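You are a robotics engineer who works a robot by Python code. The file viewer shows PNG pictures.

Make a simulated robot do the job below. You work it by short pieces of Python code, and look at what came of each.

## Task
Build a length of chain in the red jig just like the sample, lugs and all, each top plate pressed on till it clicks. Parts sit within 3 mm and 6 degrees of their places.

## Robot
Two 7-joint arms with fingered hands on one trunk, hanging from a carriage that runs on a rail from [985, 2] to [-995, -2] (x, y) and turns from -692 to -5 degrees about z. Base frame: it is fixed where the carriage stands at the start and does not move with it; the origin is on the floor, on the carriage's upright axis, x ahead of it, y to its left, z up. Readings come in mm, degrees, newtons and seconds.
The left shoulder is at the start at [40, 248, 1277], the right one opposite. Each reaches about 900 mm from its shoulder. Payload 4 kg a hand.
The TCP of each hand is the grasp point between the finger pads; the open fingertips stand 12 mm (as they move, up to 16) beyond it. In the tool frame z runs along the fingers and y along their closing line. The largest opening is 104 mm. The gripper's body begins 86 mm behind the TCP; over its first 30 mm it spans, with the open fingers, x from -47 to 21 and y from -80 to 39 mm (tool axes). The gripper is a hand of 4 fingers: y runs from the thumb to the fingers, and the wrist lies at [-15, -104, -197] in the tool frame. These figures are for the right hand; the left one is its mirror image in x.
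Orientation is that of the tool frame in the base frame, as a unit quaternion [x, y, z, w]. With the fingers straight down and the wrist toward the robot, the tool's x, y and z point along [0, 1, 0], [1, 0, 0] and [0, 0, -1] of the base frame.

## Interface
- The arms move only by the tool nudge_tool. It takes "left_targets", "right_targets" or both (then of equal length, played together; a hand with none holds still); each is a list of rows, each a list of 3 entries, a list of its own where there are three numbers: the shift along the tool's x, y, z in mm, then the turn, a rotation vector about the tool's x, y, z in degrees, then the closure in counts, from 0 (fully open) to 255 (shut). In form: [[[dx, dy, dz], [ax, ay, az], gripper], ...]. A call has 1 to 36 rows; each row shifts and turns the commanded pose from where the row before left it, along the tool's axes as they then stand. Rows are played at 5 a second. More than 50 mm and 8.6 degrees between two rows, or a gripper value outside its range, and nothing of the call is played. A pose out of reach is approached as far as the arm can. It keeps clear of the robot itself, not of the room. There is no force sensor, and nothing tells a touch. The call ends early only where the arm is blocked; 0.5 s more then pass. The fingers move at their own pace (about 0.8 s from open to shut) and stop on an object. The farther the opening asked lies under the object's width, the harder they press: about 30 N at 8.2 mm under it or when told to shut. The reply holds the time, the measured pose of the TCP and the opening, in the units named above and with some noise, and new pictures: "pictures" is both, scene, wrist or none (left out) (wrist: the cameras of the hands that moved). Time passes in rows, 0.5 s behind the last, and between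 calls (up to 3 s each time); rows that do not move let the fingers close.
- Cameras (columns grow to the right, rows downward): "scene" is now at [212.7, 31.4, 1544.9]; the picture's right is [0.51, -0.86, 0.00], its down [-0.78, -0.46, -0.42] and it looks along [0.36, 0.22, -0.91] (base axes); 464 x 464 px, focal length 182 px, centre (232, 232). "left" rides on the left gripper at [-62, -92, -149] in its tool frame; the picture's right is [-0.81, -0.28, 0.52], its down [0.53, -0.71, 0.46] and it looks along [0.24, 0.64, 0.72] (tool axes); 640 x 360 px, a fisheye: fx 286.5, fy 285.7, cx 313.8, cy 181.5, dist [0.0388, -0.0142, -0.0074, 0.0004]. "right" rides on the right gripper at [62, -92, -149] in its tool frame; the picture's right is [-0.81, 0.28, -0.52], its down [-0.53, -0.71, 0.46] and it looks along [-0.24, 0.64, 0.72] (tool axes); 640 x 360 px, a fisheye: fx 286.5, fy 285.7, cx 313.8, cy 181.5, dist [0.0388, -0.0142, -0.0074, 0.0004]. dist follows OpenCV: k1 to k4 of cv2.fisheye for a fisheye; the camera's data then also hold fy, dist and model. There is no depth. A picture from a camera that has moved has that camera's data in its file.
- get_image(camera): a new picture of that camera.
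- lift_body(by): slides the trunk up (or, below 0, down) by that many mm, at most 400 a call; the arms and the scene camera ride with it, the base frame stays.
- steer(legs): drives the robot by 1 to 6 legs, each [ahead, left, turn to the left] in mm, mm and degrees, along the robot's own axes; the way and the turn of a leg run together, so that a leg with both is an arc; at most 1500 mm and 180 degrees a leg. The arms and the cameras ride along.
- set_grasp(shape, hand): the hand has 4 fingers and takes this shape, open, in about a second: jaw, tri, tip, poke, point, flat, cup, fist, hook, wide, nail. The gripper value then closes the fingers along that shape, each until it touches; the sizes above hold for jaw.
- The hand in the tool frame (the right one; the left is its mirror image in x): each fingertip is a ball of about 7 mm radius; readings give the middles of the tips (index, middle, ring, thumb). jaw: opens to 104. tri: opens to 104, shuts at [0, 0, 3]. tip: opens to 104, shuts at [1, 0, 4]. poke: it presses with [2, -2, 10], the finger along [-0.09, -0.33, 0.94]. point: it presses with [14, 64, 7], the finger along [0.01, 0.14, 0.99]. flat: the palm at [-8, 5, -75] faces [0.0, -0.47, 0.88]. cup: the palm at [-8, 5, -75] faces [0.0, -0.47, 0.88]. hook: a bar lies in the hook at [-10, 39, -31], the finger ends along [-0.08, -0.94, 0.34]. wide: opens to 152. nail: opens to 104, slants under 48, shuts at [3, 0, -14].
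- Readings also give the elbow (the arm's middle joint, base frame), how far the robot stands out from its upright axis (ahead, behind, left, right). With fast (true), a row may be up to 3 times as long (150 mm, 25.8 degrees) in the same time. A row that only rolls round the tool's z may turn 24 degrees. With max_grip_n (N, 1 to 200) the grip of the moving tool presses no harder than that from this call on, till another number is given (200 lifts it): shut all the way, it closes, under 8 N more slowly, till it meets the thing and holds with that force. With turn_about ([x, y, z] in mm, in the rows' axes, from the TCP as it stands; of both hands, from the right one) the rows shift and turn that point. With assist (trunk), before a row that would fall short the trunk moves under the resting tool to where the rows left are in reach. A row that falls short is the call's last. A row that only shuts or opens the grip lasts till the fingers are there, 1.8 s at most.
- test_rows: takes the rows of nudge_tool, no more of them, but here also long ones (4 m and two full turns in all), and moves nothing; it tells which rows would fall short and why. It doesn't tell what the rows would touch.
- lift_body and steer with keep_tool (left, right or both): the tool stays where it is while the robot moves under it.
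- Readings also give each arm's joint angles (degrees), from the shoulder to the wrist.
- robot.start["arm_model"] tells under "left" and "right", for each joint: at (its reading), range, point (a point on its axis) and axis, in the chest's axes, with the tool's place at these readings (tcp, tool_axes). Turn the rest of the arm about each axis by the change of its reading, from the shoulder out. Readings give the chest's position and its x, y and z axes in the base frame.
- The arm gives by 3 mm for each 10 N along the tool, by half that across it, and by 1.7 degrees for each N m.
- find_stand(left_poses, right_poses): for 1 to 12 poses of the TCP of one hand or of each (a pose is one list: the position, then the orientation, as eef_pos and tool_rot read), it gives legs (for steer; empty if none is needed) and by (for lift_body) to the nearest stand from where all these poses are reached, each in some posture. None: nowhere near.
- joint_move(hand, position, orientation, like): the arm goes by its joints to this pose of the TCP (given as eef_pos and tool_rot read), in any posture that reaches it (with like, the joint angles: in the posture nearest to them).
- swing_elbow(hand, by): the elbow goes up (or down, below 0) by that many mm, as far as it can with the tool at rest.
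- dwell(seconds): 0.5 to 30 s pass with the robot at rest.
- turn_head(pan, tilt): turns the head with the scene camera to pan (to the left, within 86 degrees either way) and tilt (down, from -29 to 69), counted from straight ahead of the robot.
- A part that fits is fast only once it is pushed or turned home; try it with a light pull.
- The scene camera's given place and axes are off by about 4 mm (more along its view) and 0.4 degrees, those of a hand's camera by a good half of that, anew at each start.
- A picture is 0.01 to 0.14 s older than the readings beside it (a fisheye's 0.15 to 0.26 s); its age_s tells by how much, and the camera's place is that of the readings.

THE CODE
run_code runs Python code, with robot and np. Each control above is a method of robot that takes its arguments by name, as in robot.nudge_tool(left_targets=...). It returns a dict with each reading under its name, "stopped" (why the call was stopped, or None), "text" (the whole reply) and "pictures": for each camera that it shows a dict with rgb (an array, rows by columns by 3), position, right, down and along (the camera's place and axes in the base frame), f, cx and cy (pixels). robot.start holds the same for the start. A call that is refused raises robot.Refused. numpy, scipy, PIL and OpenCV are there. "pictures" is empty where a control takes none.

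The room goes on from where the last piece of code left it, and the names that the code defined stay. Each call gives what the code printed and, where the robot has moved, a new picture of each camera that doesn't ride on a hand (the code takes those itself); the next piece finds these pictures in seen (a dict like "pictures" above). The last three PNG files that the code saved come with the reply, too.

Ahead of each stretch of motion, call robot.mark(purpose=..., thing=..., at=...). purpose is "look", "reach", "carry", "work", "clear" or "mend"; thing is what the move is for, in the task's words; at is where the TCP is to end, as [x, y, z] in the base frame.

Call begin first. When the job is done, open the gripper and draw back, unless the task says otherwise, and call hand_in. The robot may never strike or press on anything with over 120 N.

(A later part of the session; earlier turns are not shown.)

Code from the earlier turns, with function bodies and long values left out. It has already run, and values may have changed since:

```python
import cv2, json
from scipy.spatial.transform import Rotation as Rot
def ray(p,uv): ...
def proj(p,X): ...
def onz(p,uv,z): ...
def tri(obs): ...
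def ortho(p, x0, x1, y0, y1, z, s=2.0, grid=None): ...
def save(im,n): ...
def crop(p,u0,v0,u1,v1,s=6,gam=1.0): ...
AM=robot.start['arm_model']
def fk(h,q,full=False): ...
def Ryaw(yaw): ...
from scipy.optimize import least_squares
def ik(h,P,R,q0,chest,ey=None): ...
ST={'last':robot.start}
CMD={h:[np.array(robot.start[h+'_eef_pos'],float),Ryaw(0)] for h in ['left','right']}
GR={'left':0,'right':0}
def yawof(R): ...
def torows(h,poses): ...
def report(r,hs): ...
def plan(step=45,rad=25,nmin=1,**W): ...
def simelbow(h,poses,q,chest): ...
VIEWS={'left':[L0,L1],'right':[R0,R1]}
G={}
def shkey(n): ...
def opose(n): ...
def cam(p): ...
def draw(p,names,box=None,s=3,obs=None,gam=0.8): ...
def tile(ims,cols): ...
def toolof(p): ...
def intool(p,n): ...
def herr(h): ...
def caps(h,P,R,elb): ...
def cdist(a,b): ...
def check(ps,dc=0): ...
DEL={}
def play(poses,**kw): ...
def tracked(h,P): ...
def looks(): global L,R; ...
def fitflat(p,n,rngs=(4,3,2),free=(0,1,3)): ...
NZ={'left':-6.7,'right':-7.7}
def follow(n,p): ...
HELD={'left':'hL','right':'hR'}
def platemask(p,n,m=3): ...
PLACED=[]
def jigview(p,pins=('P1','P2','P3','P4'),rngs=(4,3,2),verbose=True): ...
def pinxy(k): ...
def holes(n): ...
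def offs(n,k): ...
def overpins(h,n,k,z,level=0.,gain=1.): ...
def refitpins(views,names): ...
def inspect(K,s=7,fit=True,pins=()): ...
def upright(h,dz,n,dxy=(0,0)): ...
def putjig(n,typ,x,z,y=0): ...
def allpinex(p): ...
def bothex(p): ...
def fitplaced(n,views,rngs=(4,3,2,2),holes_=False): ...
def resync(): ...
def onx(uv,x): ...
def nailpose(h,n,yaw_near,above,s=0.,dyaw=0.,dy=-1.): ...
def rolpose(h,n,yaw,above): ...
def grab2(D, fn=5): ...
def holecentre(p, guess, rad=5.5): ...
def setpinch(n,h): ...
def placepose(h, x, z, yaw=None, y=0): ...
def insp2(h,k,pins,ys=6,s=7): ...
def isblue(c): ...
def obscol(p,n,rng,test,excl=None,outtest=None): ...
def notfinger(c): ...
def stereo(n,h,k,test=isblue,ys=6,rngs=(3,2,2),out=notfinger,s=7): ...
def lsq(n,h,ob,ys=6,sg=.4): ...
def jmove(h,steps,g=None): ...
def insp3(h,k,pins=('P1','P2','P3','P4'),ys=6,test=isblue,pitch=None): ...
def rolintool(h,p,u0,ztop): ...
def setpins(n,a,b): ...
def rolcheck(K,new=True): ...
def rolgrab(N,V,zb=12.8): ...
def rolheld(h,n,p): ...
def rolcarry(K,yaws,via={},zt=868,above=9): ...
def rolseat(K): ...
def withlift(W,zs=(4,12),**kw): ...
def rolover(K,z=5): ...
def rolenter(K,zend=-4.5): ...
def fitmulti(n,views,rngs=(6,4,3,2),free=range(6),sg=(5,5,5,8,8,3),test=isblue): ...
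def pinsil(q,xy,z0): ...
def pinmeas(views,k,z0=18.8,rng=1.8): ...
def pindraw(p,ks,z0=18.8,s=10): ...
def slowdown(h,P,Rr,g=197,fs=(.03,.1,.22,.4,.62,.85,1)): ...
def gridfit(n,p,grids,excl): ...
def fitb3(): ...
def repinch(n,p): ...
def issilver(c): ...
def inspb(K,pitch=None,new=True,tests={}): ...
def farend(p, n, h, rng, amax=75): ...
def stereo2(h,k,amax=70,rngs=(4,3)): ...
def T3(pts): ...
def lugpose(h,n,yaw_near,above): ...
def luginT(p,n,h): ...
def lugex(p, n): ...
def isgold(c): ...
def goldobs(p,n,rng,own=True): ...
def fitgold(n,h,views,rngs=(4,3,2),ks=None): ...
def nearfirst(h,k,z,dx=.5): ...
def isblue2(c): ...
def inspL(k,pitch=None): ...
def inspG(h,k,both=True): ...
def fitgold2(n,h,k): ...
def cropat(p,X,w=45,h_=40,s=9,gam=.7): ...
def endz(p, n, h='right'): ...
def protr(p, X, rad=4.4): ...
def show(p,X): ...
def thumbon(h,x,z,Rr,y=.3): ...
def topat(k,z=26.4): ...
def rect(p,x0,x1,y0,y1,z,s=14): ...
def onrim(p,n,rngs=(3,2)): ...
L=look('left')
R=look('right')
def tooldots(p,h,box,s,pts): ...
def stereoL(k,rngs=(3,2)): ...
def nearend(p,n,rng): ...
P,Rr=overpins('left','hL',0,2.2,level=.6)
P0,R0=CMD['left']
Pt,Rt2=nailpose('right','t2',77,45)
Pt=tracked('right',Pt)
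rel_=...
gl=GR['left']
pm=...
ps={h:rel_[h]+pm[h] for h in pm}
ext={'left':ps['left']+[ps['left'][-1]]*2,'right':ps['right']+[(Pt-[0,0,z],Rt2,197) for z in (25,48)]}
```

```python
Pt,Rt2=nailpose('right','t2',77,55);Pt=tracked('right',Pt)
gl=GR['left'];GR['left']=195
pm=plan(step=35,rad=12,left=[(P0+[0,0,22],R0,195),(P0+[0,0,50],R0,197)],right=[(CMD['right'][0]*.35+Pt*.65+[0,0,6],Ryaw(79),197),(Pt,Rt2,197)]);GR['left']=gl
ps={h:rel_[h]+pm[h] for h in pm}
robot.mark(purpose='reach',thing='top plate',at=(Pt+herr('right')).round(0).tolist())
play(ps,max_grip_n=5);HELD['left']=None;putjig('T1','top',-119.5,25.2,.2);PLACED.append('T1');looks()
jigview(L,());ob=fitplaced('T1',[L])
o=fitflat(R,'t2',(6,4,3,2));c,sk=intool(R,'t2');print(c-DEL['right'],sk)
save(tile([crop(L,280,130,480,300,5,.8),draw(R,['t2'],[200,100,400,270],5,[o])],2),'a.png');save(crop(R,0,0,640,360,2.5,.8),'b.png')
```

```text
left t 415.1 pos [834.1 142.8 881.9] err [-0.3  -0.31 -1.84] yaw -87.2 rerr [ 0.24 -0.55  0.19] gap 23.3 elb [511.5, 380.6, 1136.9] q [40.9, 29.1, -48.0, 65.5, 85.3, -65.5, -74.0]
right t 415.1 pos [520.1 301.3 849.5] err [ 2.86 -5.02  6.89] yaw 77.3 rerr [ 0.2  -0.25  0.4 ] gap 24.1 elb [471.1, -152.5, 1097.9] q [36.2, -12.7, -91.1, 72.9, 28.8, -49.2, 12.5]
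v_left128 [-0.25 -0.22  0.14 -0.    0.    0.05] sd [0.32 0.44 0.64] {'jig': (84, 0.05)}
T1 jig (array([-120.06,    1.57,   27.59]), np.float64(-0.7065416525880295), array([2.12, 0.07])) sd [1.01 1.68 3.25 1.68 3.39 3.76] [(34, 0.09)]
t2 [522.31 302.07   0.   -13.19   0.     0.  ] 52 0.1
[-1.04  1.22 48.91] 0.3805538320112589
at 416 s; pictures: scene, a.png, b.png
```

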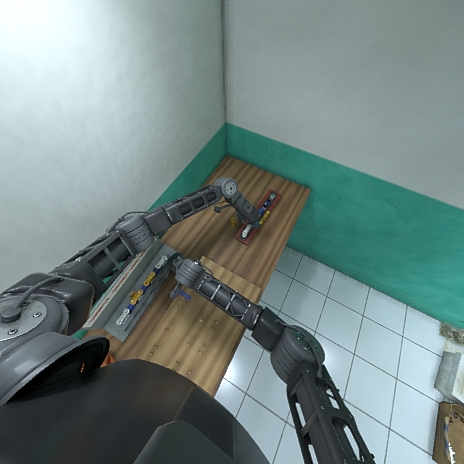

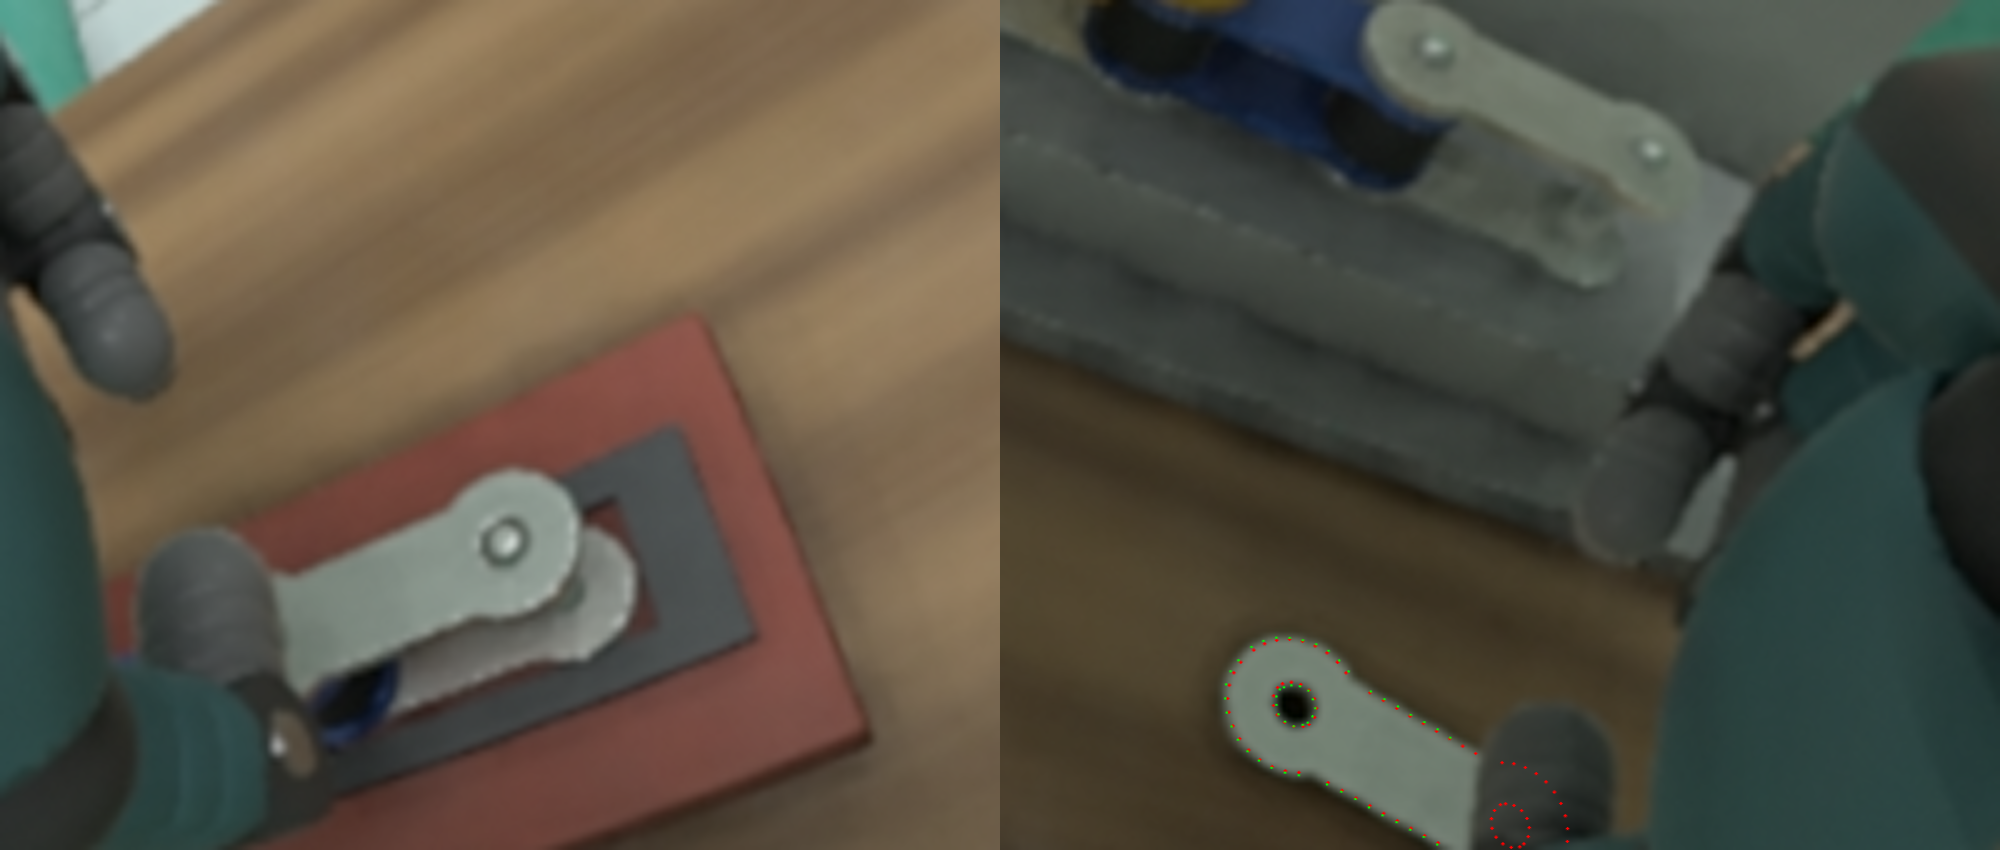

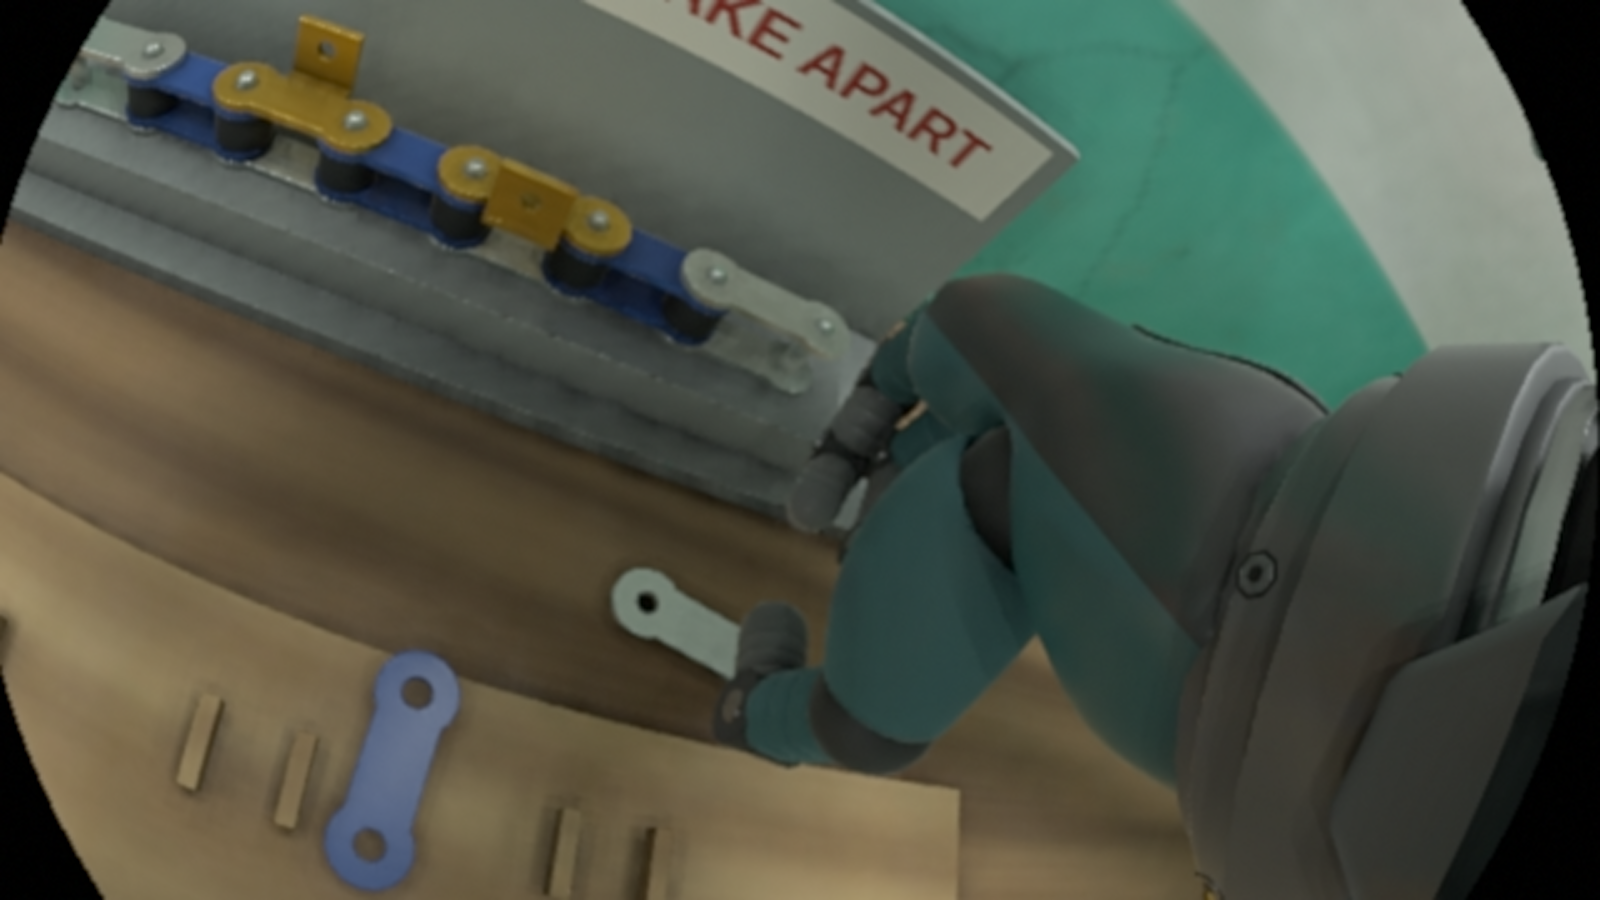

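```python
q=cam(R)
for nm,uv,z in [('board corner',(960,790),809),('board edge',(600,717),809),('board edge',(300,622),809),('base bottom',(770,525),800),('base bottom',(400,400),800),('base top',(780,512),806),('block foot',(790,478),806)]:
    print(nm,onz(q,np.array(uv)/2.5-.3,z).round(1))
im=ortho(q,440,600,240,400,800,6,10);im2=ortho(cam(VIEWS['right'][122]),440,600,240,400,800,6,10)
save(tile([im,im2],2),'a.png')
ims=[]
for i in (77,91):
    p=VIEWS['left'][i];P_,Rt=toolof([v for v in VIEWS['right'] if 'rd' in v and v['rd']['t']==p['rd']['t']][0]);qq=cam(p)
    c=proj(qq,P_+Rt@[0,0,-25]).round().astype(int);c=np.clip(c,[75,70],[565,290]);box=(c[0]-75,c[1]-70,c[0]+75,c[1]+70);s=6;im=crop(p,*box,s,.6).copy()
    for y in range(-60,71,10):
        for z in range(-50,1,10):
            u=proj(qq,P_+Rt@np.array([0.,y,z])+Rt@DEL['right']);cv2.circle(im,(int((u[0]-box[0]+.5)*s),int((u[1]-box[1]+.5)*s)),3 if (y and z) else 5,(0,255,255),-1)
    ims.append(im)
save(tile(ims,2),'b.png')
```

```text
board corner [624.3 266.1 809. ]
board edge [493.4 266.6 809. ]
board edge [411.  265.9 809. ]
base bottom [542.8 349.7 800. ]
base bottom [411.2 342.7 800. ]
base top [543.  352.4 806. ]
block foot [545.7 368.  806. ]
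at 416 s; pictures: a.png, b.png
```

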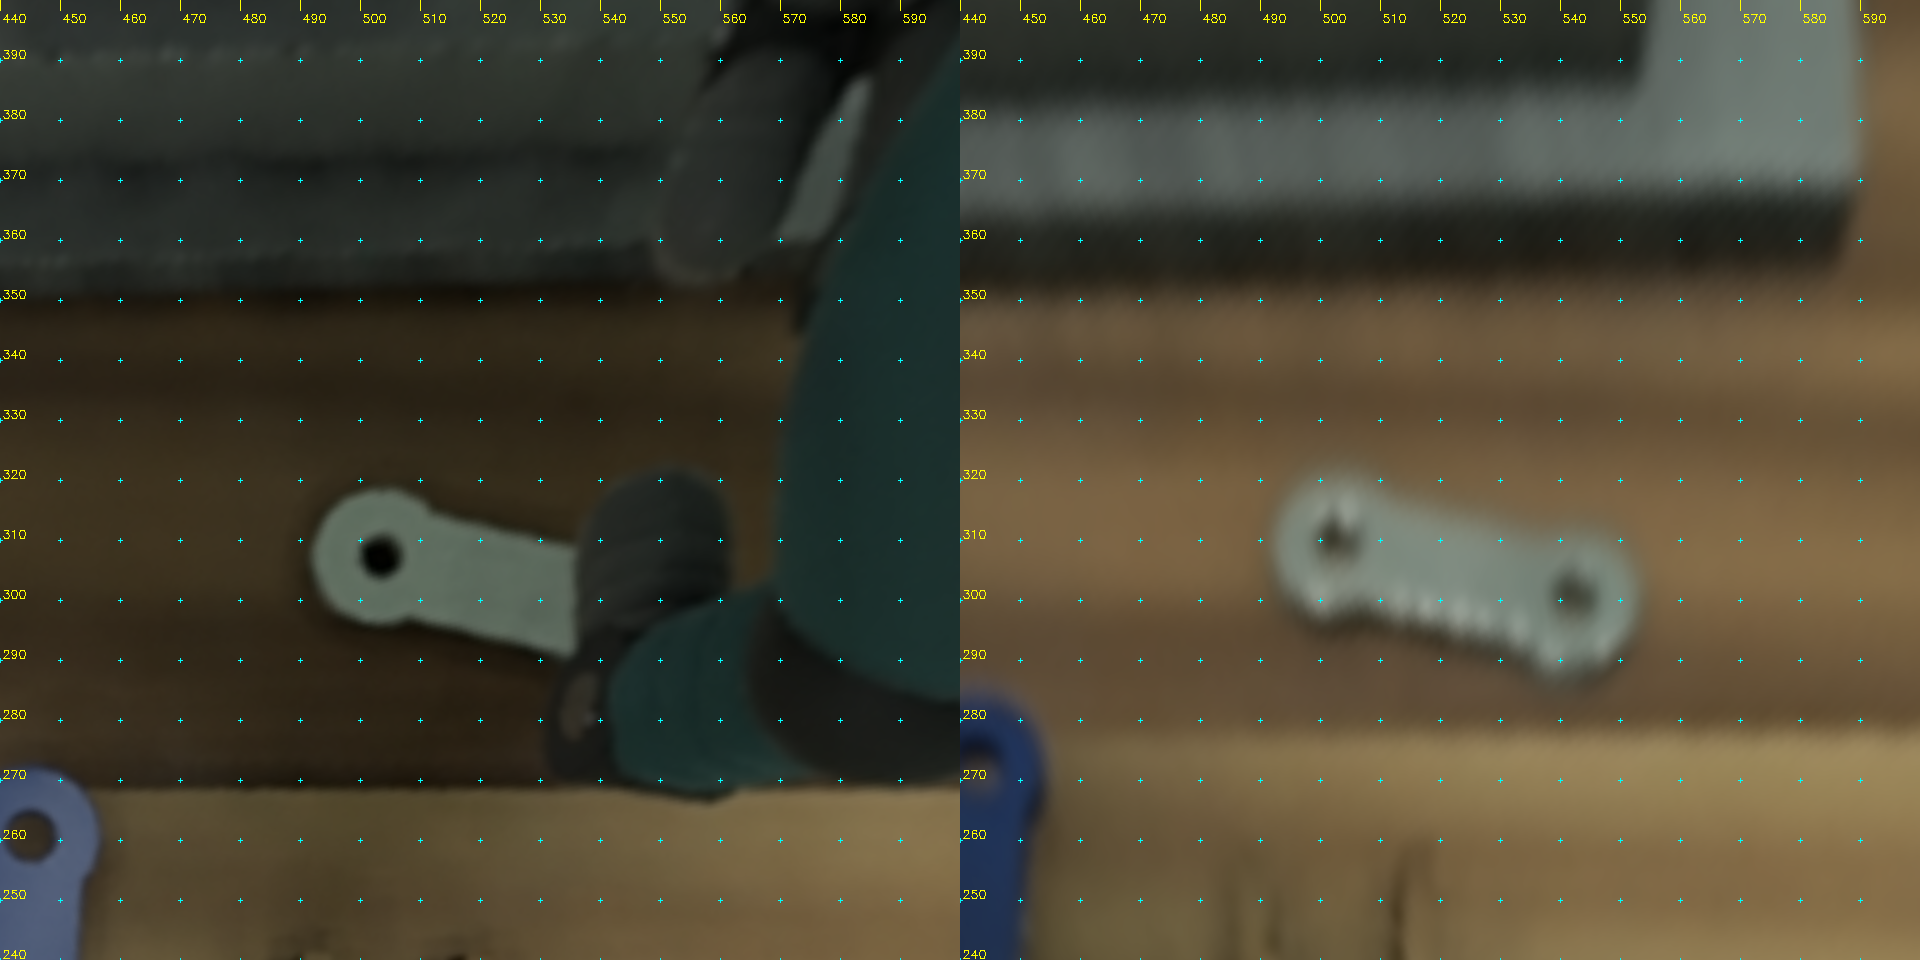

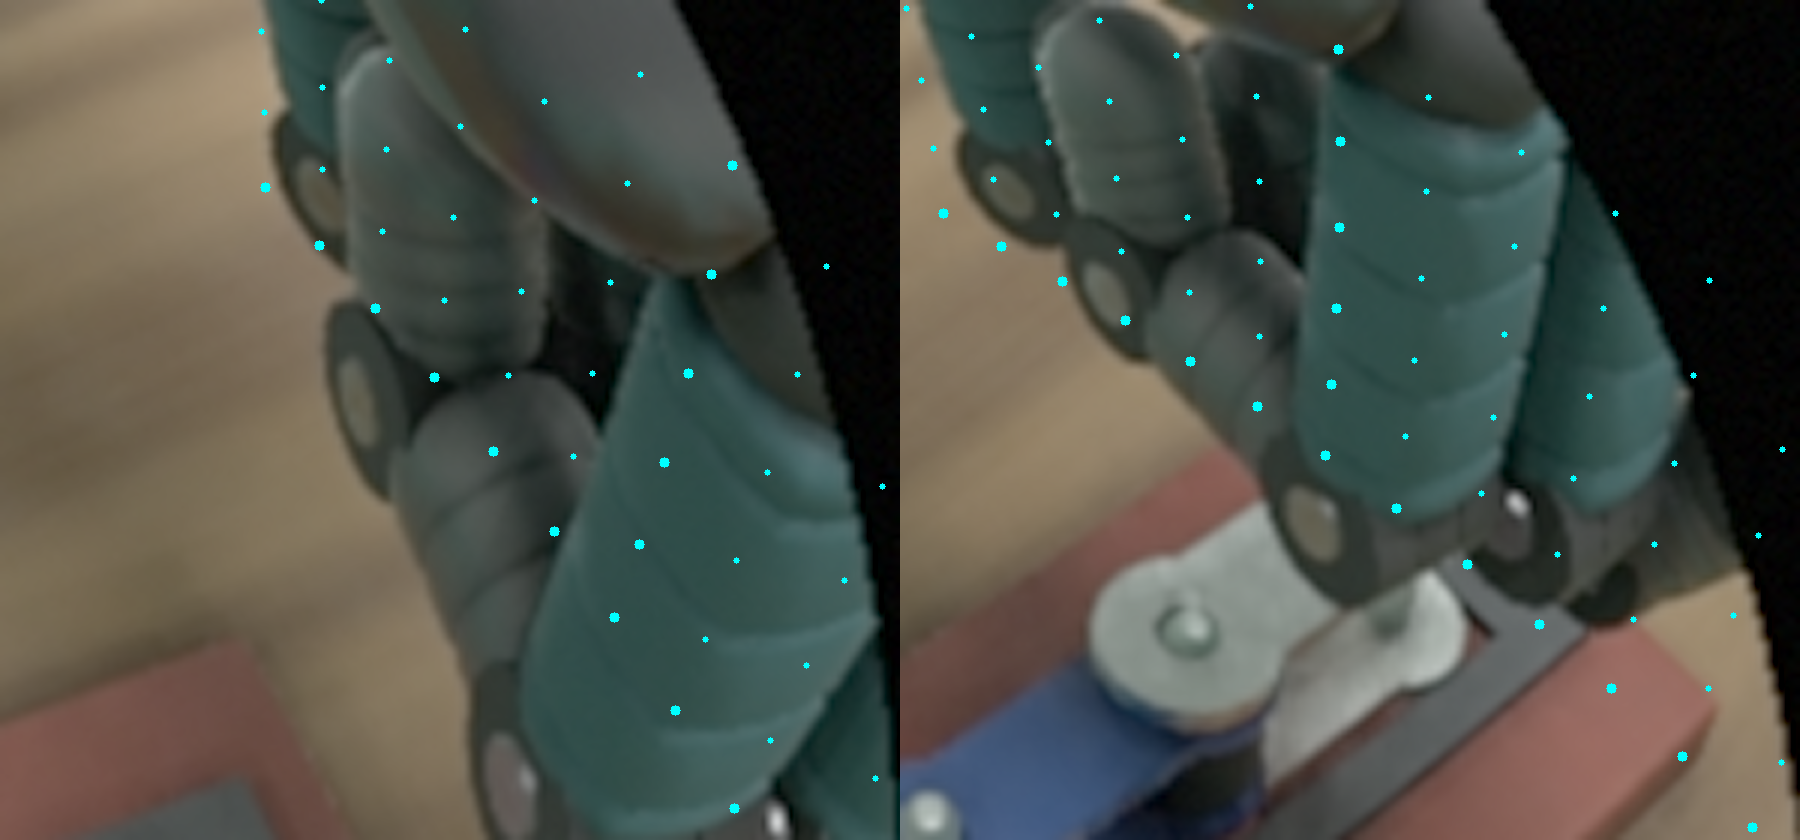

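```python
pr=VIEWS['right'][121];pl=VIEWS['left'][115];P_,Rt=toolof(pl)
uvr=np.array([125,385])/9-.5+[392,40]
save(crop(pl,290,150,370,320,6,.6),'a.png')
for uvl in ([338.3,279.7],):
    X,e=tri([(cam(pr),uvr),(cam(pl),np.array(uvl))]);print(Rt.T@(X-P_)-DEL['left'],e)
# thumb outline in the side view, cut with the plane x=-3 of the tool
def onplane(uv,x):
    o,d=ray(cam(pr),np.array(uv)/9-.5+[392,40]);o=Rt.T@(o-P_)-DEL['left'];d=Rt.T@d;return (o+d*(x-o[0])/d[0]).round(1)
print('dir',Rt.T@ray(cam(pr),uvr)[1])
for uv in [(125,385),(80,385),(95,425),(125,450),(150,500),(180,540),(205,552),(245,535),(255,505),(218,498),(595,770),(590,805),(630,770),(367,686),(325,690)]: print(uv,onplane(uv,-3))
```

```text
[ -8.19 -41.27 -18.92] [0.1, 0.1]
dir [ 0.94 -0.04  0.34]
(125, 385) [ -3.  -41.4 -17.1]
(80, 385) [ -3.  -46.3 -11.4]
(95, 425) [ -3.  -40.   -8.6]
(125, 450) [ -3.  -33.9  -9.5]
(150, 500) [ -3.  -25.3  -6.9]
(180, 540) [ -3.  -17.4  -6.1]
(205, 552) [ -3.  -13.3  -8. ]
(245, 535) [ -3.  -11.2 -15.1]
(255, 505) [ -3.  -13.8 -19.8]
(218, 498) [ -3.  -18.4 -15.9]
(595, 770) [ -3.   52.1 -34.6]
(590, 805) [ -3.   56.2 -30.2]
(630, 770) [ -3.   55.4 -39.2]
(367, 686) [ -3.   19.5 -13.9]
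(325, 690) [-3.  15.8 -7.9]
at 416 s; pictures: a.png
```

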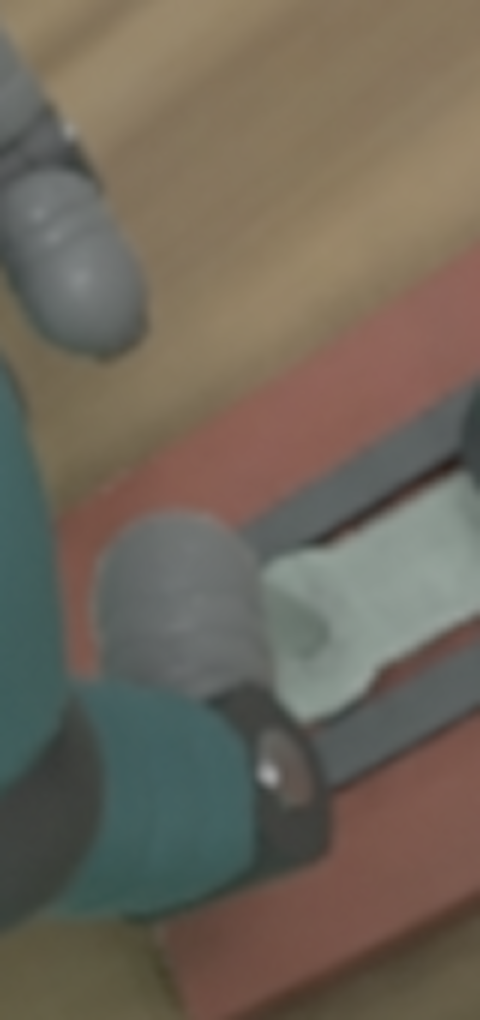

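```python
h='right';u=lambda a:np.array([np.cos(np.radians(a)),np.sin(np.radians(a)),0])
IT=np.array([1.7,19.,0])+DEL[h]*[1,1,0];print(R['rd']['right_fingertips'])
def idxpose(X,yaw,above): Rr=Ryaw(yaw);P=np.array([X[0],X[1],800.])-Rr@(IT+[0,0,NZ[h]+above]);return P,Rr
A0=np.array([498.5,288.1]);A1=np.array([502.9,311.5])
e=herr(h)
for yaw0 in (8,):
    Ps,Rs_=idxpose(A0,yaw0,8);Pe,Re=idxpose(A1,yaw0+12,0)
    ps=plan(step=35,rad=12,right=[(Ps-e+[8,4,30],Ryaw(yaw0+12),197),(Ps-e,Rs_,197)])
    ext={'right':ps['right']+[(Ps-e-[0,0,8],Rs_,197),((Ps+Pe)/2-e-[0,0,4],Ryaw(yaw0+6),197),(Pe-e,Re,197)]};check(ext)
    print(robot.test_rows(right_targets=torows('right',ext['right']))['text'])
```

```text
[[3.2, 18.6, -13.9], [-9.2, -4.2, -47.0], [-24.9, -7.2, -54.9], [2.2, -20.0, -13.9]]
left q [ 42.  27. -49.  63.  86. -67. -75.] elb [511.0, 374.0, 1140.0] max elbow y 374.0 ikerr 0.0
right q [ 15. -23. -90.  57. -21. -68.  78.] elb [367.0, -94.0, 1070.0] max elbow y -94.0 ikerr 9.3
rows 13 clear [ 86.  93.  99. 104. 107. 109. 111. 115. 126. 131. 136. 133. 129.]
right hand would fall short: row 6, 7, 8, 9, 10, 11, 13 (row 6: the arm would meet the robot's body; short by 5.0 mm and 7.0 degrees; no clear posture reaches the last pose from here; it does with the tool turned by [28.0, 10.0, 0.0] degrees about the base axes; with assist the robot looks for a place from which the rows are in reach)
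right hand would fall short: row 6, 7, 8, 9, 10, 11, 13 (row 6: the arm would meet the robot's body; short by 5.0 mm and 7.0 degrees; no clear posture reaches the last pose from here; it does with the tool turned by [28.0, 10.0, 0.0] degrees about the base axes; with assist the robot looks for a place from which the rows are in reach)
right fingertips at the last pose, as now bent (base frame): [[504.0, 315.0, 805.0], [486.0, 295.0, 837.0], [489.0, 279.0, 845.0], [468.0, 300.0, 804.0]]
at 416 s; pictures: scene
```

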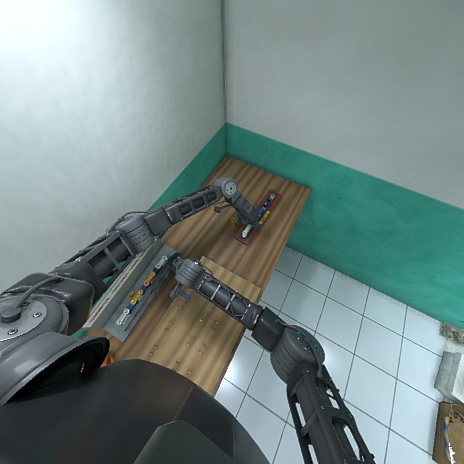

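```python
Pg=np.array([526,310,792.3])
for D_ in (80,130,180,230):
    o=np.array([D_,0,0.])
    ps=plan(step=35,rad=12,right=[(Ps-e+o+[0,0,45],Rs_,197)])
    ext={'right':ps['right']+[(Ps-e+o,Rs_,197),(Ps-e+o-[0,0,8],Rs_,197),((Ps+Pe)/2-e+o-[0,0,4],Ryaw(14),197),(Pe-e+o,Re,197),(Pe-e+o+[14,0,8],Ryaw(28),197),(Pe-e+o+[28,0,8],Ryaw(36),197),(Pg-e+o,Ryaw(43),197)]}
    print('D',D_);check(ext)
```

```text
D 80
left q [ 42.  27. -49.  63.  86. -67. -75.] elb [511.0, 374.0, 1140.0] max elbow y 374.0 ikerr 0.0
right q [ 34. -23. -90.  47.   6. -45.  51.] elb [453.0, -94.0, 1109.0] max elbow y -94.0 ikerr 16.1
rows 17 clear [ 84.  86.  88.  87.  86.  84.  80.  74.  67.  64.  95. 101.  99.  97.  90.  88.  88.]
right hand would fall short: row 7, 8, 9, 10, 11, 12, 13, 14 (row 7: the arm would meet the robot's body; short by 2.0 mm and 4.0 degrees; the last pose is in reach with the trunk moved by -100.0 mm; with assist the robot looks for a place from which the rows are in reach)
D 130
left q [ 42.  27. -49.  63.  86. -67. -75.] elb [511.0, 374.0, 1140.0] max elbow y 374.0 ikerr 0.0
right q [ 39. -23. -90.  42.  13. -40.  48.] elb [472.0, -94.0, 1123.0] max elbow y -94.0 ikerr 23.5
rows 17 clear [82. 83. 82. 80. 77. 73. 66. 57. 49. 45. 78. 84. 82. 80. 72. 71. 71.]
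right hand would fall short: row 7, 8, 9, 10, 11, 12, 14 (row 7: the arm would meet the robot's body; short by 5.0 mm and 4.0 degrees; the last pose is in reach with the trunk moved by -100.0 mm; with assist the robot looks for a place from which the rows are in reach)
D 180
left q [ 42.  27. -49.  63.  86. -67. -75.] elb [511.0, 374.0, 1140.0] max elbow y 374.0 ikerr 0.0
right q [ 43. -23. -90.  38.  20. -35.  44.] elb [488.0, -94.0, 1137.0] max elbow y -94.0 ikerr 33.8
rows 17 clear [81. 80. 77. 73. 68. 61. 52. 42. 32. 27. 61. 67. 66. 63. 55. 53. 50.]
right hand would fall short: row 7, 8, 9, 10, 11, 12, 14, 17 (row 7: the arm would meet the robot's body; short by 8.0 mm and 4.0 degrees; the last pose is in reach with the trunk moved by -350.0 mm; with assist the robot looks for a place from which the rows are in reach)
D 230
left q [ 42.  27. -49.  63.  86. -67. -75.] elb [511.0, 374.0, 1140.0] max elbow y 374.0 ikerr 0.0
right q [ 46. -23. -90.  33.  27. -31.  39.] elb [501.0, -94.0, 1149.0] max elbow y -94.0 ikerr 52.5
rows 17 clear [80. 77. 71. 66. 58. 49. 38. 26. 15.  9. 44. 51. 50. 47. 39. 20.  7.]
right hand would fall short: row 7, 8, 9, 10, 11, 12, 14, 17 (row 7: the arm would meet the robot's body; short by 21.0 mm and 8.0 degrees; the last pose is in reach with the trunk moved by -350.0 mm; with assist the robot looks for a place from which the rows are in reach)
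at 416 s; pictures: scene
```

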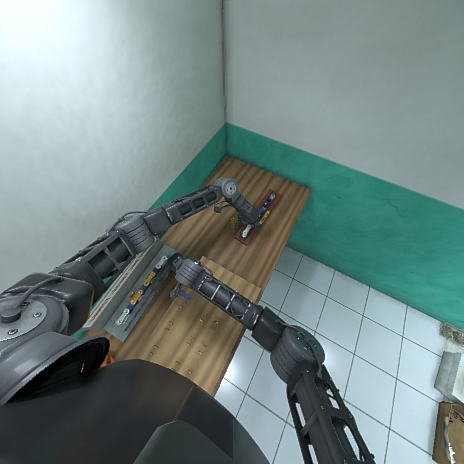

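```python
seen_=set()
for p in VIEWS['right']:
    if 'rd' in p and p['rd'].get('right_shape')=='nail' and p['rd']['right_finger_gap']>25:
        t=p['rd']['right_fingertips'];k=(p['rd']['right_finger_gap'])
        print(p['id'],k,t[0],t[3])
def thpose(X,yaw,above,ty): Rr=Ryaw(yaw);P=np.array([X[0],X[1],800.])-Rr@(np.array([2.,ty,NZ[h]+above])+DEL[h]*[1,1,0]);return P,Rr
B0=np.array([499.5,288.5]);B1=np.array([502.5,310.5])
Ps,Rs_=thpose(B0,29,8,-29);Pm,Rm=thpose((B0+B1)/2,36,0,-24.5);Pe,Re=thpose(B1,43,0,-20)
ps=plan(step=35,rad=12,right=[(Ps-e+[0,0,28],Ryaw(35),162),(Ps-e,Rs_,162)])
ext={'right':ps['right']+[(Ps-e-[0,0,8],Rs_,162),(Pm-e,Rm,180),(Pe-e,Re,197),(Pe-e+[4,-6,8],Re,197),(Pg-e,Ryaw(44),197)]};check(ext);print(Ps,Pm,Pe)
print(robot.test_rows(right_targets=torows('right',ext['right']))['text'])
```

```text
2 33.3 [2.2, 23.3, -13.6] [2.4, -24.2, -14.6]
12 26.2 [2.2, 19.9, -13.7] [2.0, -21.5, -16.1]
13 26.2 [2.2, 19.9, -13.7] [2.0, -21.5, -16.1]
75 97.2 [-0.4, 57.3, 2.2] [0.2, -58.7, 0.1]
76 25.1 [2.6, 17.1, -14.2] [1.8, -20.9, -16.5]
121 96.1 [1.1, 55.7, 2.5] [-0.5, -58.2, 1.8]
left q [ 42.  27. -49.  63.  86. -67. -75.] elb [511.0, 374.0, 1140.0] max elbow y 374.0 ikerr 0.0
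right q [ 24. -21. -90.  57.  -5. -53.  53.] elb [413.0, -105.0, 1080.0] max elbow y -94.0 ikerr 3.5
rows 12 clear [ 85.  90.  93.  96.  96. 102. 111. 117. 114. 111. 107. 117.]
right hand would fall short: row 5, 6, 7, 8 (row 5: the arm would meet the robot's body; short by 4.0 mm and 8.0 degrees; the last pose is in reach with the trunk moved by -100.0 mm; with assist the robot looks for a place from which the rows are in reach)
[526.24 302.05 800.3 ] [522.25 313.57 792.3 ] [518.58 323.98 792.3 ]
right hand would fall short: row 5, 6, 7, 8 (row 5: the arm would meet the robot's body; short by 4.0 mm and 8.0 degrees; the last pose is in reach with the trunk moved by -100.0 mm; with assist the robot looks for a place from which the rows are in reach)
right fingertips at the last pose, as now bent (base frame): [[538.0, 326.0, 805.0], [530.0, 301.0, 838.0], [539.0, 288.0, 846.0], [511.0, 298.0, 805.0]]
at 416 s; pictures: scene
```

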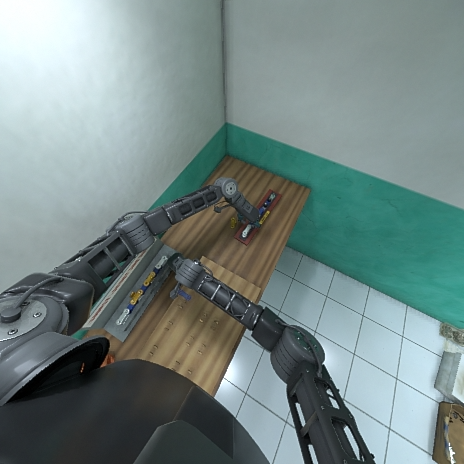

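```python
def thpose(X,yaw,above,ty,ly=0.):
    Rr=Ryaw(yaw)@Rot.from_euler('y',ly,degrees=True).as_matrix();return np.array([X[0],X[1],800.+7+above])-Rr@(np.array([2.,ty,NZ[h]-7])+DEL[h]*[1,1,0]),Rr
for yaw0,ly in ((29,6),(29,10),(33,0),(33,6),(35,4)):
    Ps,Rs_=thpose(B0,yaw0,8,-29,ly);Pm,Rm=thpose((B0+B1)/2,(yaw0+43)/2,0,-24.5,ly/2);Pe,Re=thpose(B1,43,0,-20)
    ps=plan(step=35,rad=12,nmin=8,right=[(Ps-e+[0,0,25],Ryaw(yaw0+8),162),(Ps-e,Rs_,162)])
    ext={'right':ps['right']+[(Ps-e-[0,0,4],Rs_,162),(Ps-e-[0,0,8],Rs_,162),(Pm-e,Rm,180),(Pe-e,Re,197),(Pe-e+[4,-6,8],Re,197),(Pg-e,Ryaw(44),197)]}
    print(yaw0,ly,(Ps+Rs_@[-15,-104,-197]).round(0),robot.test_rows(right_targets=torows('right',ext['right']))['text'].split('\n')[0][:200])
```

```text
29 6 [452. 222. 995.] right hand would fall short: row 5, 6, 11, 12 (row 5: the arm would meet the robot's body; short by 4.0 mm and 7.0 degrees; the last pose is in reach with the trunk moved by -100.0 mm; with assist the
29 10 [458. 211. 992.] right hand would fall short: row 5, 11, 12 (row 5: the arm would meet the robot's body; short by 5.0 mm and 8.0 degrees; the last pose is in reach with the trunk moved by -100.0 mm; with assist the ro
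33 0 [446. 235. 997.] right hand would fall short: row 6, 7, 8, 9, 10, 12 (row 6: the arm would meet the robot's body; short by 6.0 mm and 6.0 degrees; the last pose is in reach with the trunk moved by -100.0 mm; with assi
33 6 [457. 219. 995.] right hand would fall short: row 6, 7, 9, 10, 11, 12 (row 6: the arm would meet the robot's body; short by 7.0 mm and 7.0 degrees; the last pose is in reach with the trunk moved by -100.0 mm; with ass
35 4 [455. 222. 996.] right hand would fall short: row 6, 7, 8, 9, 10, 11, 12 (row 6: the arm would meet the robot's body; short by 7.0 mm and 6.0 degrees; the last pose is in reach with the trunk moved by -100.0 mm; with
at 416 s; pictures: scene
```

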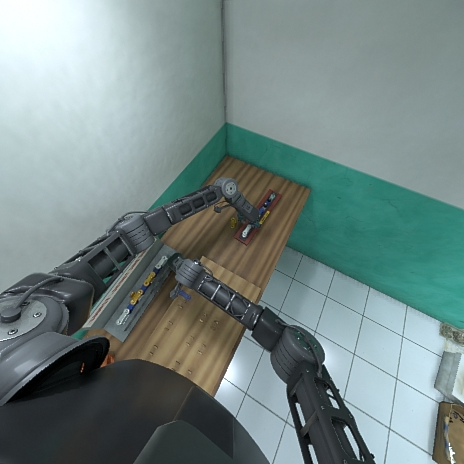

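```python
for D_ in (50,90,130):
  o=np.array([D_,0,0.])
  for yaw0,ly in ((29,0),(29,6),(33,4)):
    Ps,Rs_=thpose(B0,yaw0,8,-29,ly);Pm,Rm=thpose((B0+B1)/2,(yaw0+43)/2,0,-24.5,ly/2);Pe,Re=thpose(B1,43,0,-20)
    ps=plan(step=35,rad=12,nmin=8,right=[(Ps-e+o+[0,0,35],Ryaw(yaw0+8),162),(Ps-e+o,Rs_,162)])
    ext={'right':ps['right']+[(Ps-e+o-[0,0,4],Rs_,162),(Ps-e+o-[0,0,8],Rs_,162),(Pm-e+o,Rm,180),(Pe-e+o,Re,197),(Pe-e+o+[4,-6,8],Re,197),(Pg-e+o,Ryaw(44),197)]}
    print(D_,yaw0,ly,robot.test_rows(right_targets=torows('right',ext['right']))['text'].split('\n')[0][:140])
```

```text
50 29 0 right hand would fall short: row 6, 7, 8, 12 (row 6: the arm would meet the robot's body; short by 10.0 mm and 7.0 degrees; the last pose is
50 29 6 right hand would fall short: row 6, 8, 9, 10, 11, 12 (row 6: the arm would meet the robot's body; short by 10.0 mm and 7.0 degrees; the last
50 33 4 right hand would fall short: row 6, 7, 8, 11, 12 (row 6: the arm would meet the robot's body; short by 10.0 mm and 6.0 degrees; the last pos
90 29 0 right hand would fall short: row 6, 7, 8, 10, 12 (row 6: the arm would meet the robot's body; short by 16.0 mm and 7.0 degrees; the last pos
90 29 6 right hand would fall short: row 6, 7, 8, 9, 10, 11, 12 (row 6: the arm would meet the robot's body; short by 16.0 mm and 7.0 degrees; the l
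90 33 4 right hand would fall short: row 6, 7, 8, 9, 10, 11, 12 (row 6: the arm would meet the robot's body; short by 15.0 mm and 6.0 degrees; the l
130 29 0 right hand would fall short: row 6, 7, 8, 9, 10, 12 (row 6: the arm would meet the robot's body; short by 24.0 mm and 7.0 degrees; the last 
130 29 6 right hand would fall short: row 6, 7, 8, 9, 10, 11, 12 (row 6: the arm would meet the robot's body; short by 22.0 mm and 7.0 degrees; the l
130 33 4 right hand would fall short: row 6, 7, 8, 9, 10, 11, 12 (row 6: the arm would meet the robot's body; short by 22.0 mm and 7.0 degrees; the l
at 416 s; pictures: scene
```

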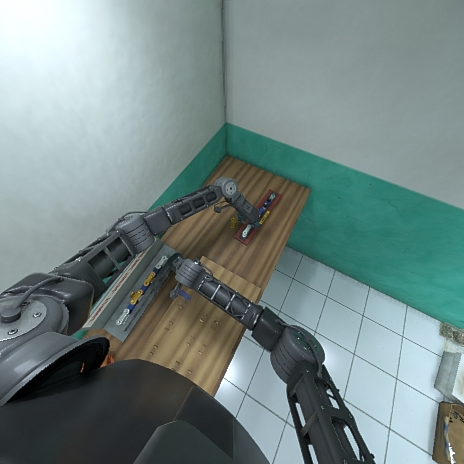

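```python
Rt2v=R;R122=VIEWS['right'][122]
o=fitflat(R,'b3',(5,3,2));print(G[shkey('b3')],opose('b3')[0])
save(tile([ortho(cam(R),370,530,180,280,809,6,10),ortho(cam(R),370,530,180,280,817,6,10),ortho(cam(R122),370,530,180,280,809,6,10),ortho(cam(R122),370,530,180,280,817,6,10)],2),'a.png')
```

```text
b3 [443.65 238.72   0.    86.64   0.     0.  ] 88 0.13
[ 1.   40.   10.79  8.49  3.84  2.04  0.  ] [443.65 238.72 809.06]
at 416 s; pictures: a.png
```

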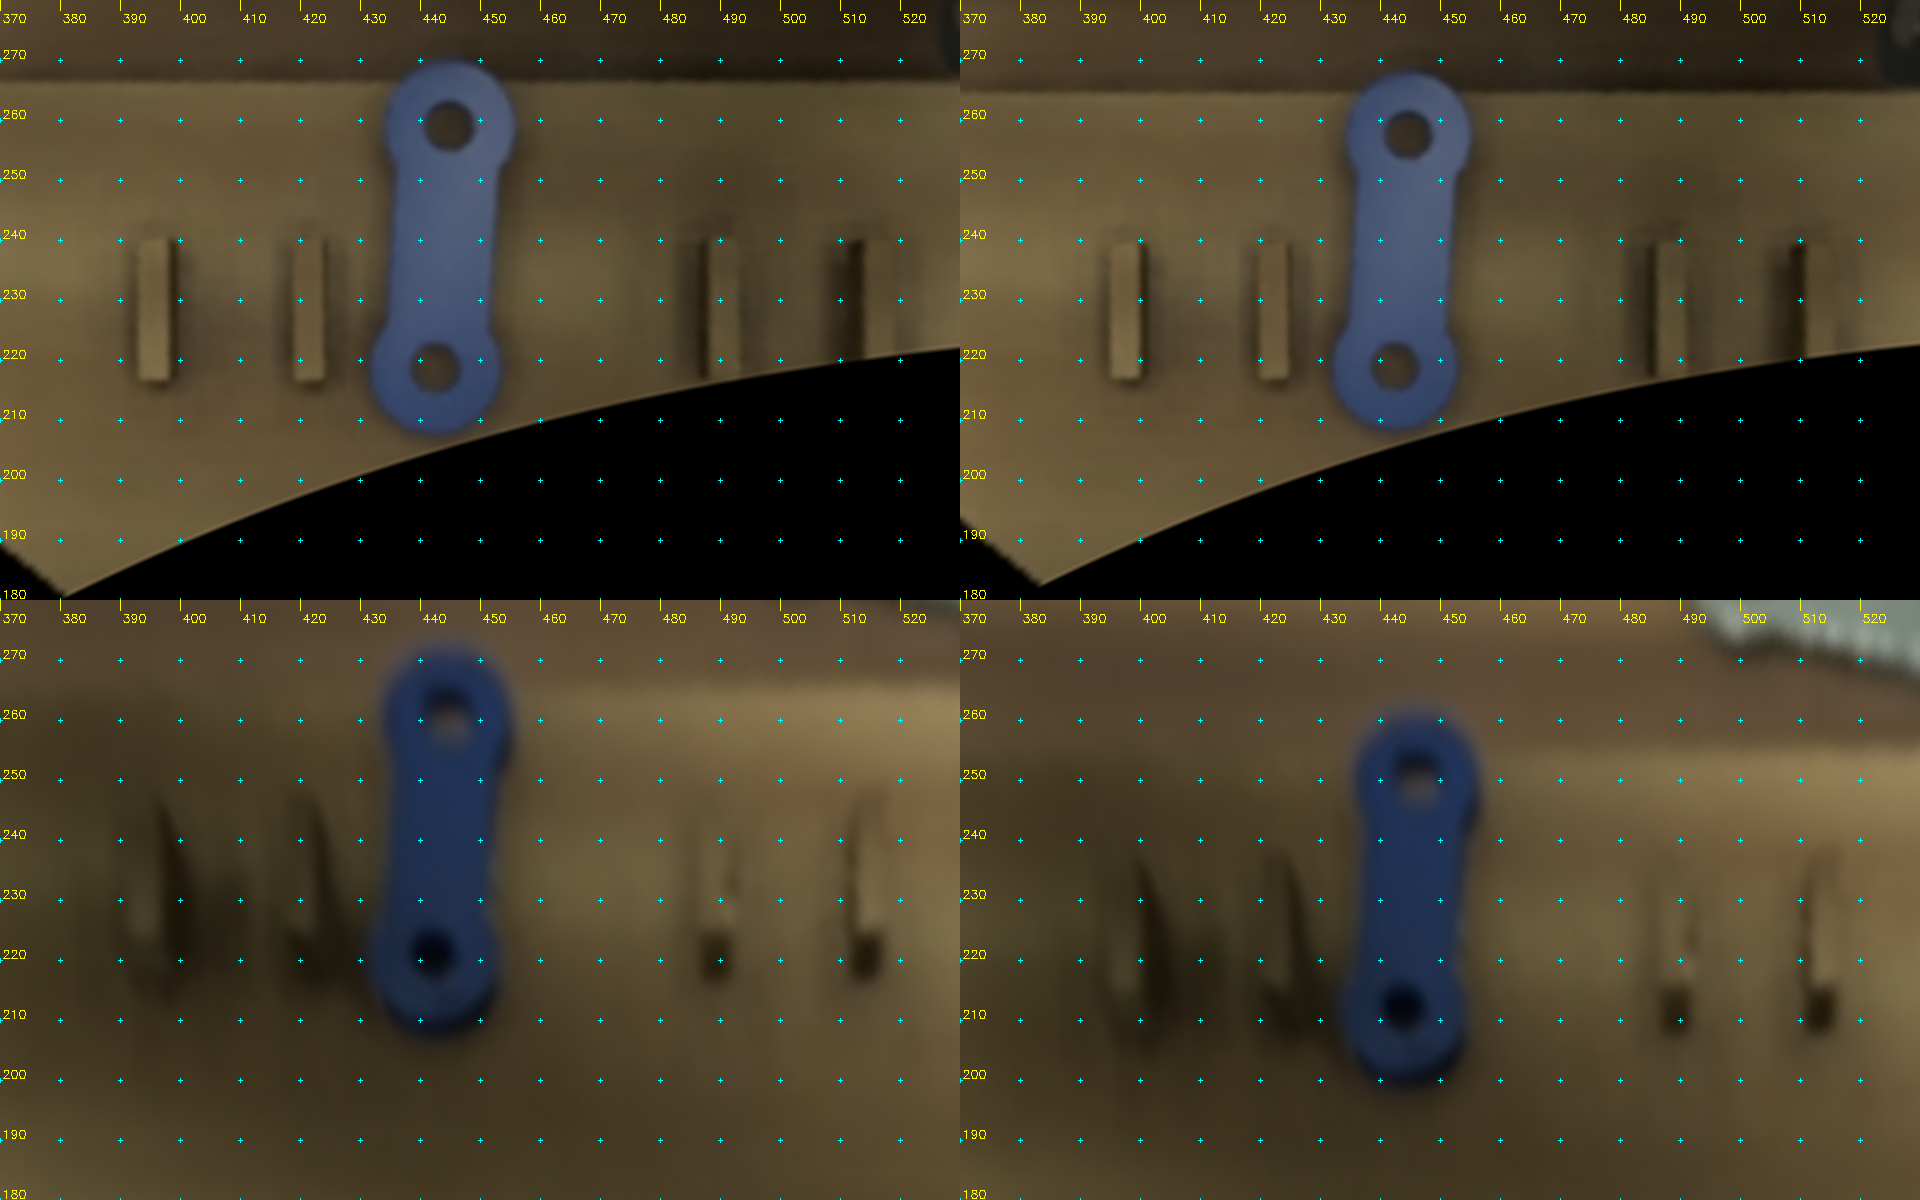

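```python
r=ST['last'];chest=np.array(r['chest position']);q0=np.array(r['left_joint angles']);print(CMD,r['left_elbow'],r['stands out'])
def swing(h,P,Rr,q,dz):
    q_,e_,pts=ik(h,P,Rr,q,chest);z0=pts[3][2];rg=np.array(AM[h]['range'])
    for k in np.linspace(.2,1,5):
        qq=q_.copy()
        def f(x):
            p,r_,pt=fk(h,x,True);return np.concatenate([p+chest-P,300*Rot.from_matrix(r_@Rr.T).as_rotvec(),.01*(x-qq),[pt[3][2]+chest[2]-z0-dz*k]])
        q_=least_squares(f,qq,bounds=(rg[:,0],rg[:,1])).x
    return q_,fk(h,q_,True)[2][3]+chest
for ahead in (500,560):
  for dz in (0,-25,-45):
    q,el=swing('left',*CMD['left'],q0,dz) if dz else (q0,r['left_elbow'])
    tgt=np.array([chest[0]+ahead,246,865.])
    ps=plan(step=35,rad=30,left=[(np.array([chest[0]+580,130,875.]),Ryaw(-45),197),(tgt,Ryaw(-30),197)])
    rows=ps['left']+[(tgt-[0,0,z],Ryaw(-30),197) for z in (30,62)]
    E,qe=simelbow('left',rows,q,chest);print(ahead,dz,np.round(el),[int(e_[0][1]) for e_ in E],E[-1][0],qe.round(0),max(e_[1] for e_ in E))
```

```text
{'left': [array([834.4 , 143.11, 883.74]), array([[ 1.  ,  0.05,  0.03],
       [ 0.05, -1.  , -0.06],
       [ 0.03,  0.06, -1.  ]])], 'right': [array([517.24, 306.32, 842.61]), array([[-0.97,  0.23,  0.  ],
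       [ 0.23,  0.97,  0.  ],
       [ 0.  ,  0.  , -1.  ]])]} [511.5, 380.6, 1136.9] [627.0, 94.0, 467.0, 316.0]
500 0 [ 512.  381. 1137.] [378, 384, 389, 393, 395, 395, 397, 413, 436, 457, 474, 482, 472, 461] [372.0, 461.0, 1113.0] [ 13.  44. -41.  91.  43. -38.   0.] 0.0
500 -25 [ 499.  348. 1115.] [350, 354, 356, 357, 357, 355, 354, 366, 386, 403, 417, 423, 415, 406] [337.0, 406.0, 1066.0] [  3.  31. -21.  91.  40. -48. -16.] 0.0
500 -45 [ 490.  311. 1095.] [311, 311, 310, 307, 303, 298, 293, 301, 313, 324, 332, 336, 332, 327] [320.0, 327.0, 1032.0] [ -1.  15.  -4.  91.  33. -57. -32.] 0.0
560 0 [ 512.  381. 1137.] [378, 384, 389, 392, 395, 396, 395, 402, 418, 435, 448, 454, 444, 432] [417.0, 432.0, 1108.0] [ 22.  38. -43.  79.  49. -39.  -8.] 0.0
560 -25 [ 499.  348. 1115.] [350, 354, 356, 357, 357, 356, 353, 358, 372, 386, 397, 402, 394, 385] [393.0, 385.0, 1069.0] [ 14.  27. -23.  79.  43. -48. -21.] 0.0
560 -45 [ 490.  311. 1095.] [311, 311, 310, 308, 304, 300, 294, 296, 306, 317, 325, 329, 325, 320] [381.0, 320.0, 1042.0] [ 10.  13.  -6.  79.  34. -56. -34.] 0.0
at 416 s; pictures: none, as the robot has not moved
```

```python
q,el=swing('left',*CMD['left'],q0,-38);print(el)
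def clear2(ps,ql):
    El,_=simelbow('left',ps['left'],ql,chest);Er,_=simelbow('right',ps['right'],np.array(ST['last']['right_joint angles']),chest)
    print('elbow y',[int(e_[0][1]) for e_ in El]);print('clear',np.round([min(cdist(a,b) for a in caps('left',*ps['left'][i][:2],El[i][0]) for b in caps('right',*ps['right'][i][:2],Er[i][0])) for i in range(len(El))]))
tgt=np.array([chest[0]+540,248,868.])
W_=dict(left=[(np.array([chest[0]+575,160,878.]),Ryaw(-55),197),(tgt,Ryaw(-30),197)],right=[(CMD['right'][0]+[10,-50,25],Ryaw(79),197),(np.array([chest[0]+335,25,875.]),Ryaw(85),197)])
ps=plan(step=38,rad=30,**W_);clear2({h:[(CMD[h][0],CMD[h][1],0)]+ps[h] for h in ps},q)
clear2({'left':ps['left']+[(tgt-[0,0,z],Ryaw(-30),197) for z in (30,66)],'right':ps['right']+[ps['right'][-1]]*2},q)
```

```text
[ 493.09  326.69 1101.81]
elbow y [327, 330, 334, 337, 338, 339, 344, 353, 359, 363, 364]
clear [ 29.  33.  42.  57.  73.  89. 105. 109. 125. 147. 159.]
elbow y [330, 334, 337, 338, 339, 344, 353, 359, 363, 364, 359, 352]
clear [ 33.  42.  57.  73.  89. 105. 109. 125. 147. 159. 153. 146.]
at 416 s; pictures: none, as the robot has not moved
```

```python
robot.mark(purpose='reach',thing='blue plate',at=[444,248,866])
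r=robot.swing_elbow(hand='left',by=-38);ST['last']=r;report(r,['left']);print(r['text'][:200])
clear2(ps,np.array(r['left_joint angles']))
El,_=simelbow('left',ps['left'],np.array(r['left_joint angles']),chest)
if max(e_[0][1] for e_ in El)<380:
    r=play(ps,max_grip_n=5);print(r['stands out'])
```

```text
left t 416.8 pos [834.  143.3 881.7] err [-0.4   0.19 -2.04] yaw -87.2 rerr [ 0.36 -0.44  0.18] gap 23.3 elb [492.1, 344.8, 1103.6] q [33.3, 20.1, -27.9, 65.4, 68.7, -75.8, -76.6]
t: 416.8
left_eef_pos: [834.0, 143.3, 881.7]
left_tool_rot: [0.999, 0.025, 0.019, 0.025]
left_finger_gap: 23.3
left_shape: nail
left_fingertips: [[-3.1, 18.8, -13.3], [8.1, -4.2, -47.7], [25.1, -7.4, 
elbow y [340, 345, 349, 352, 354, 360, 370, 378, 383, 385]
clear [ 43.  52.  66.  83.  98. 105. 109. 125. 147. 159.]
at 417 s; pictures: scene
```

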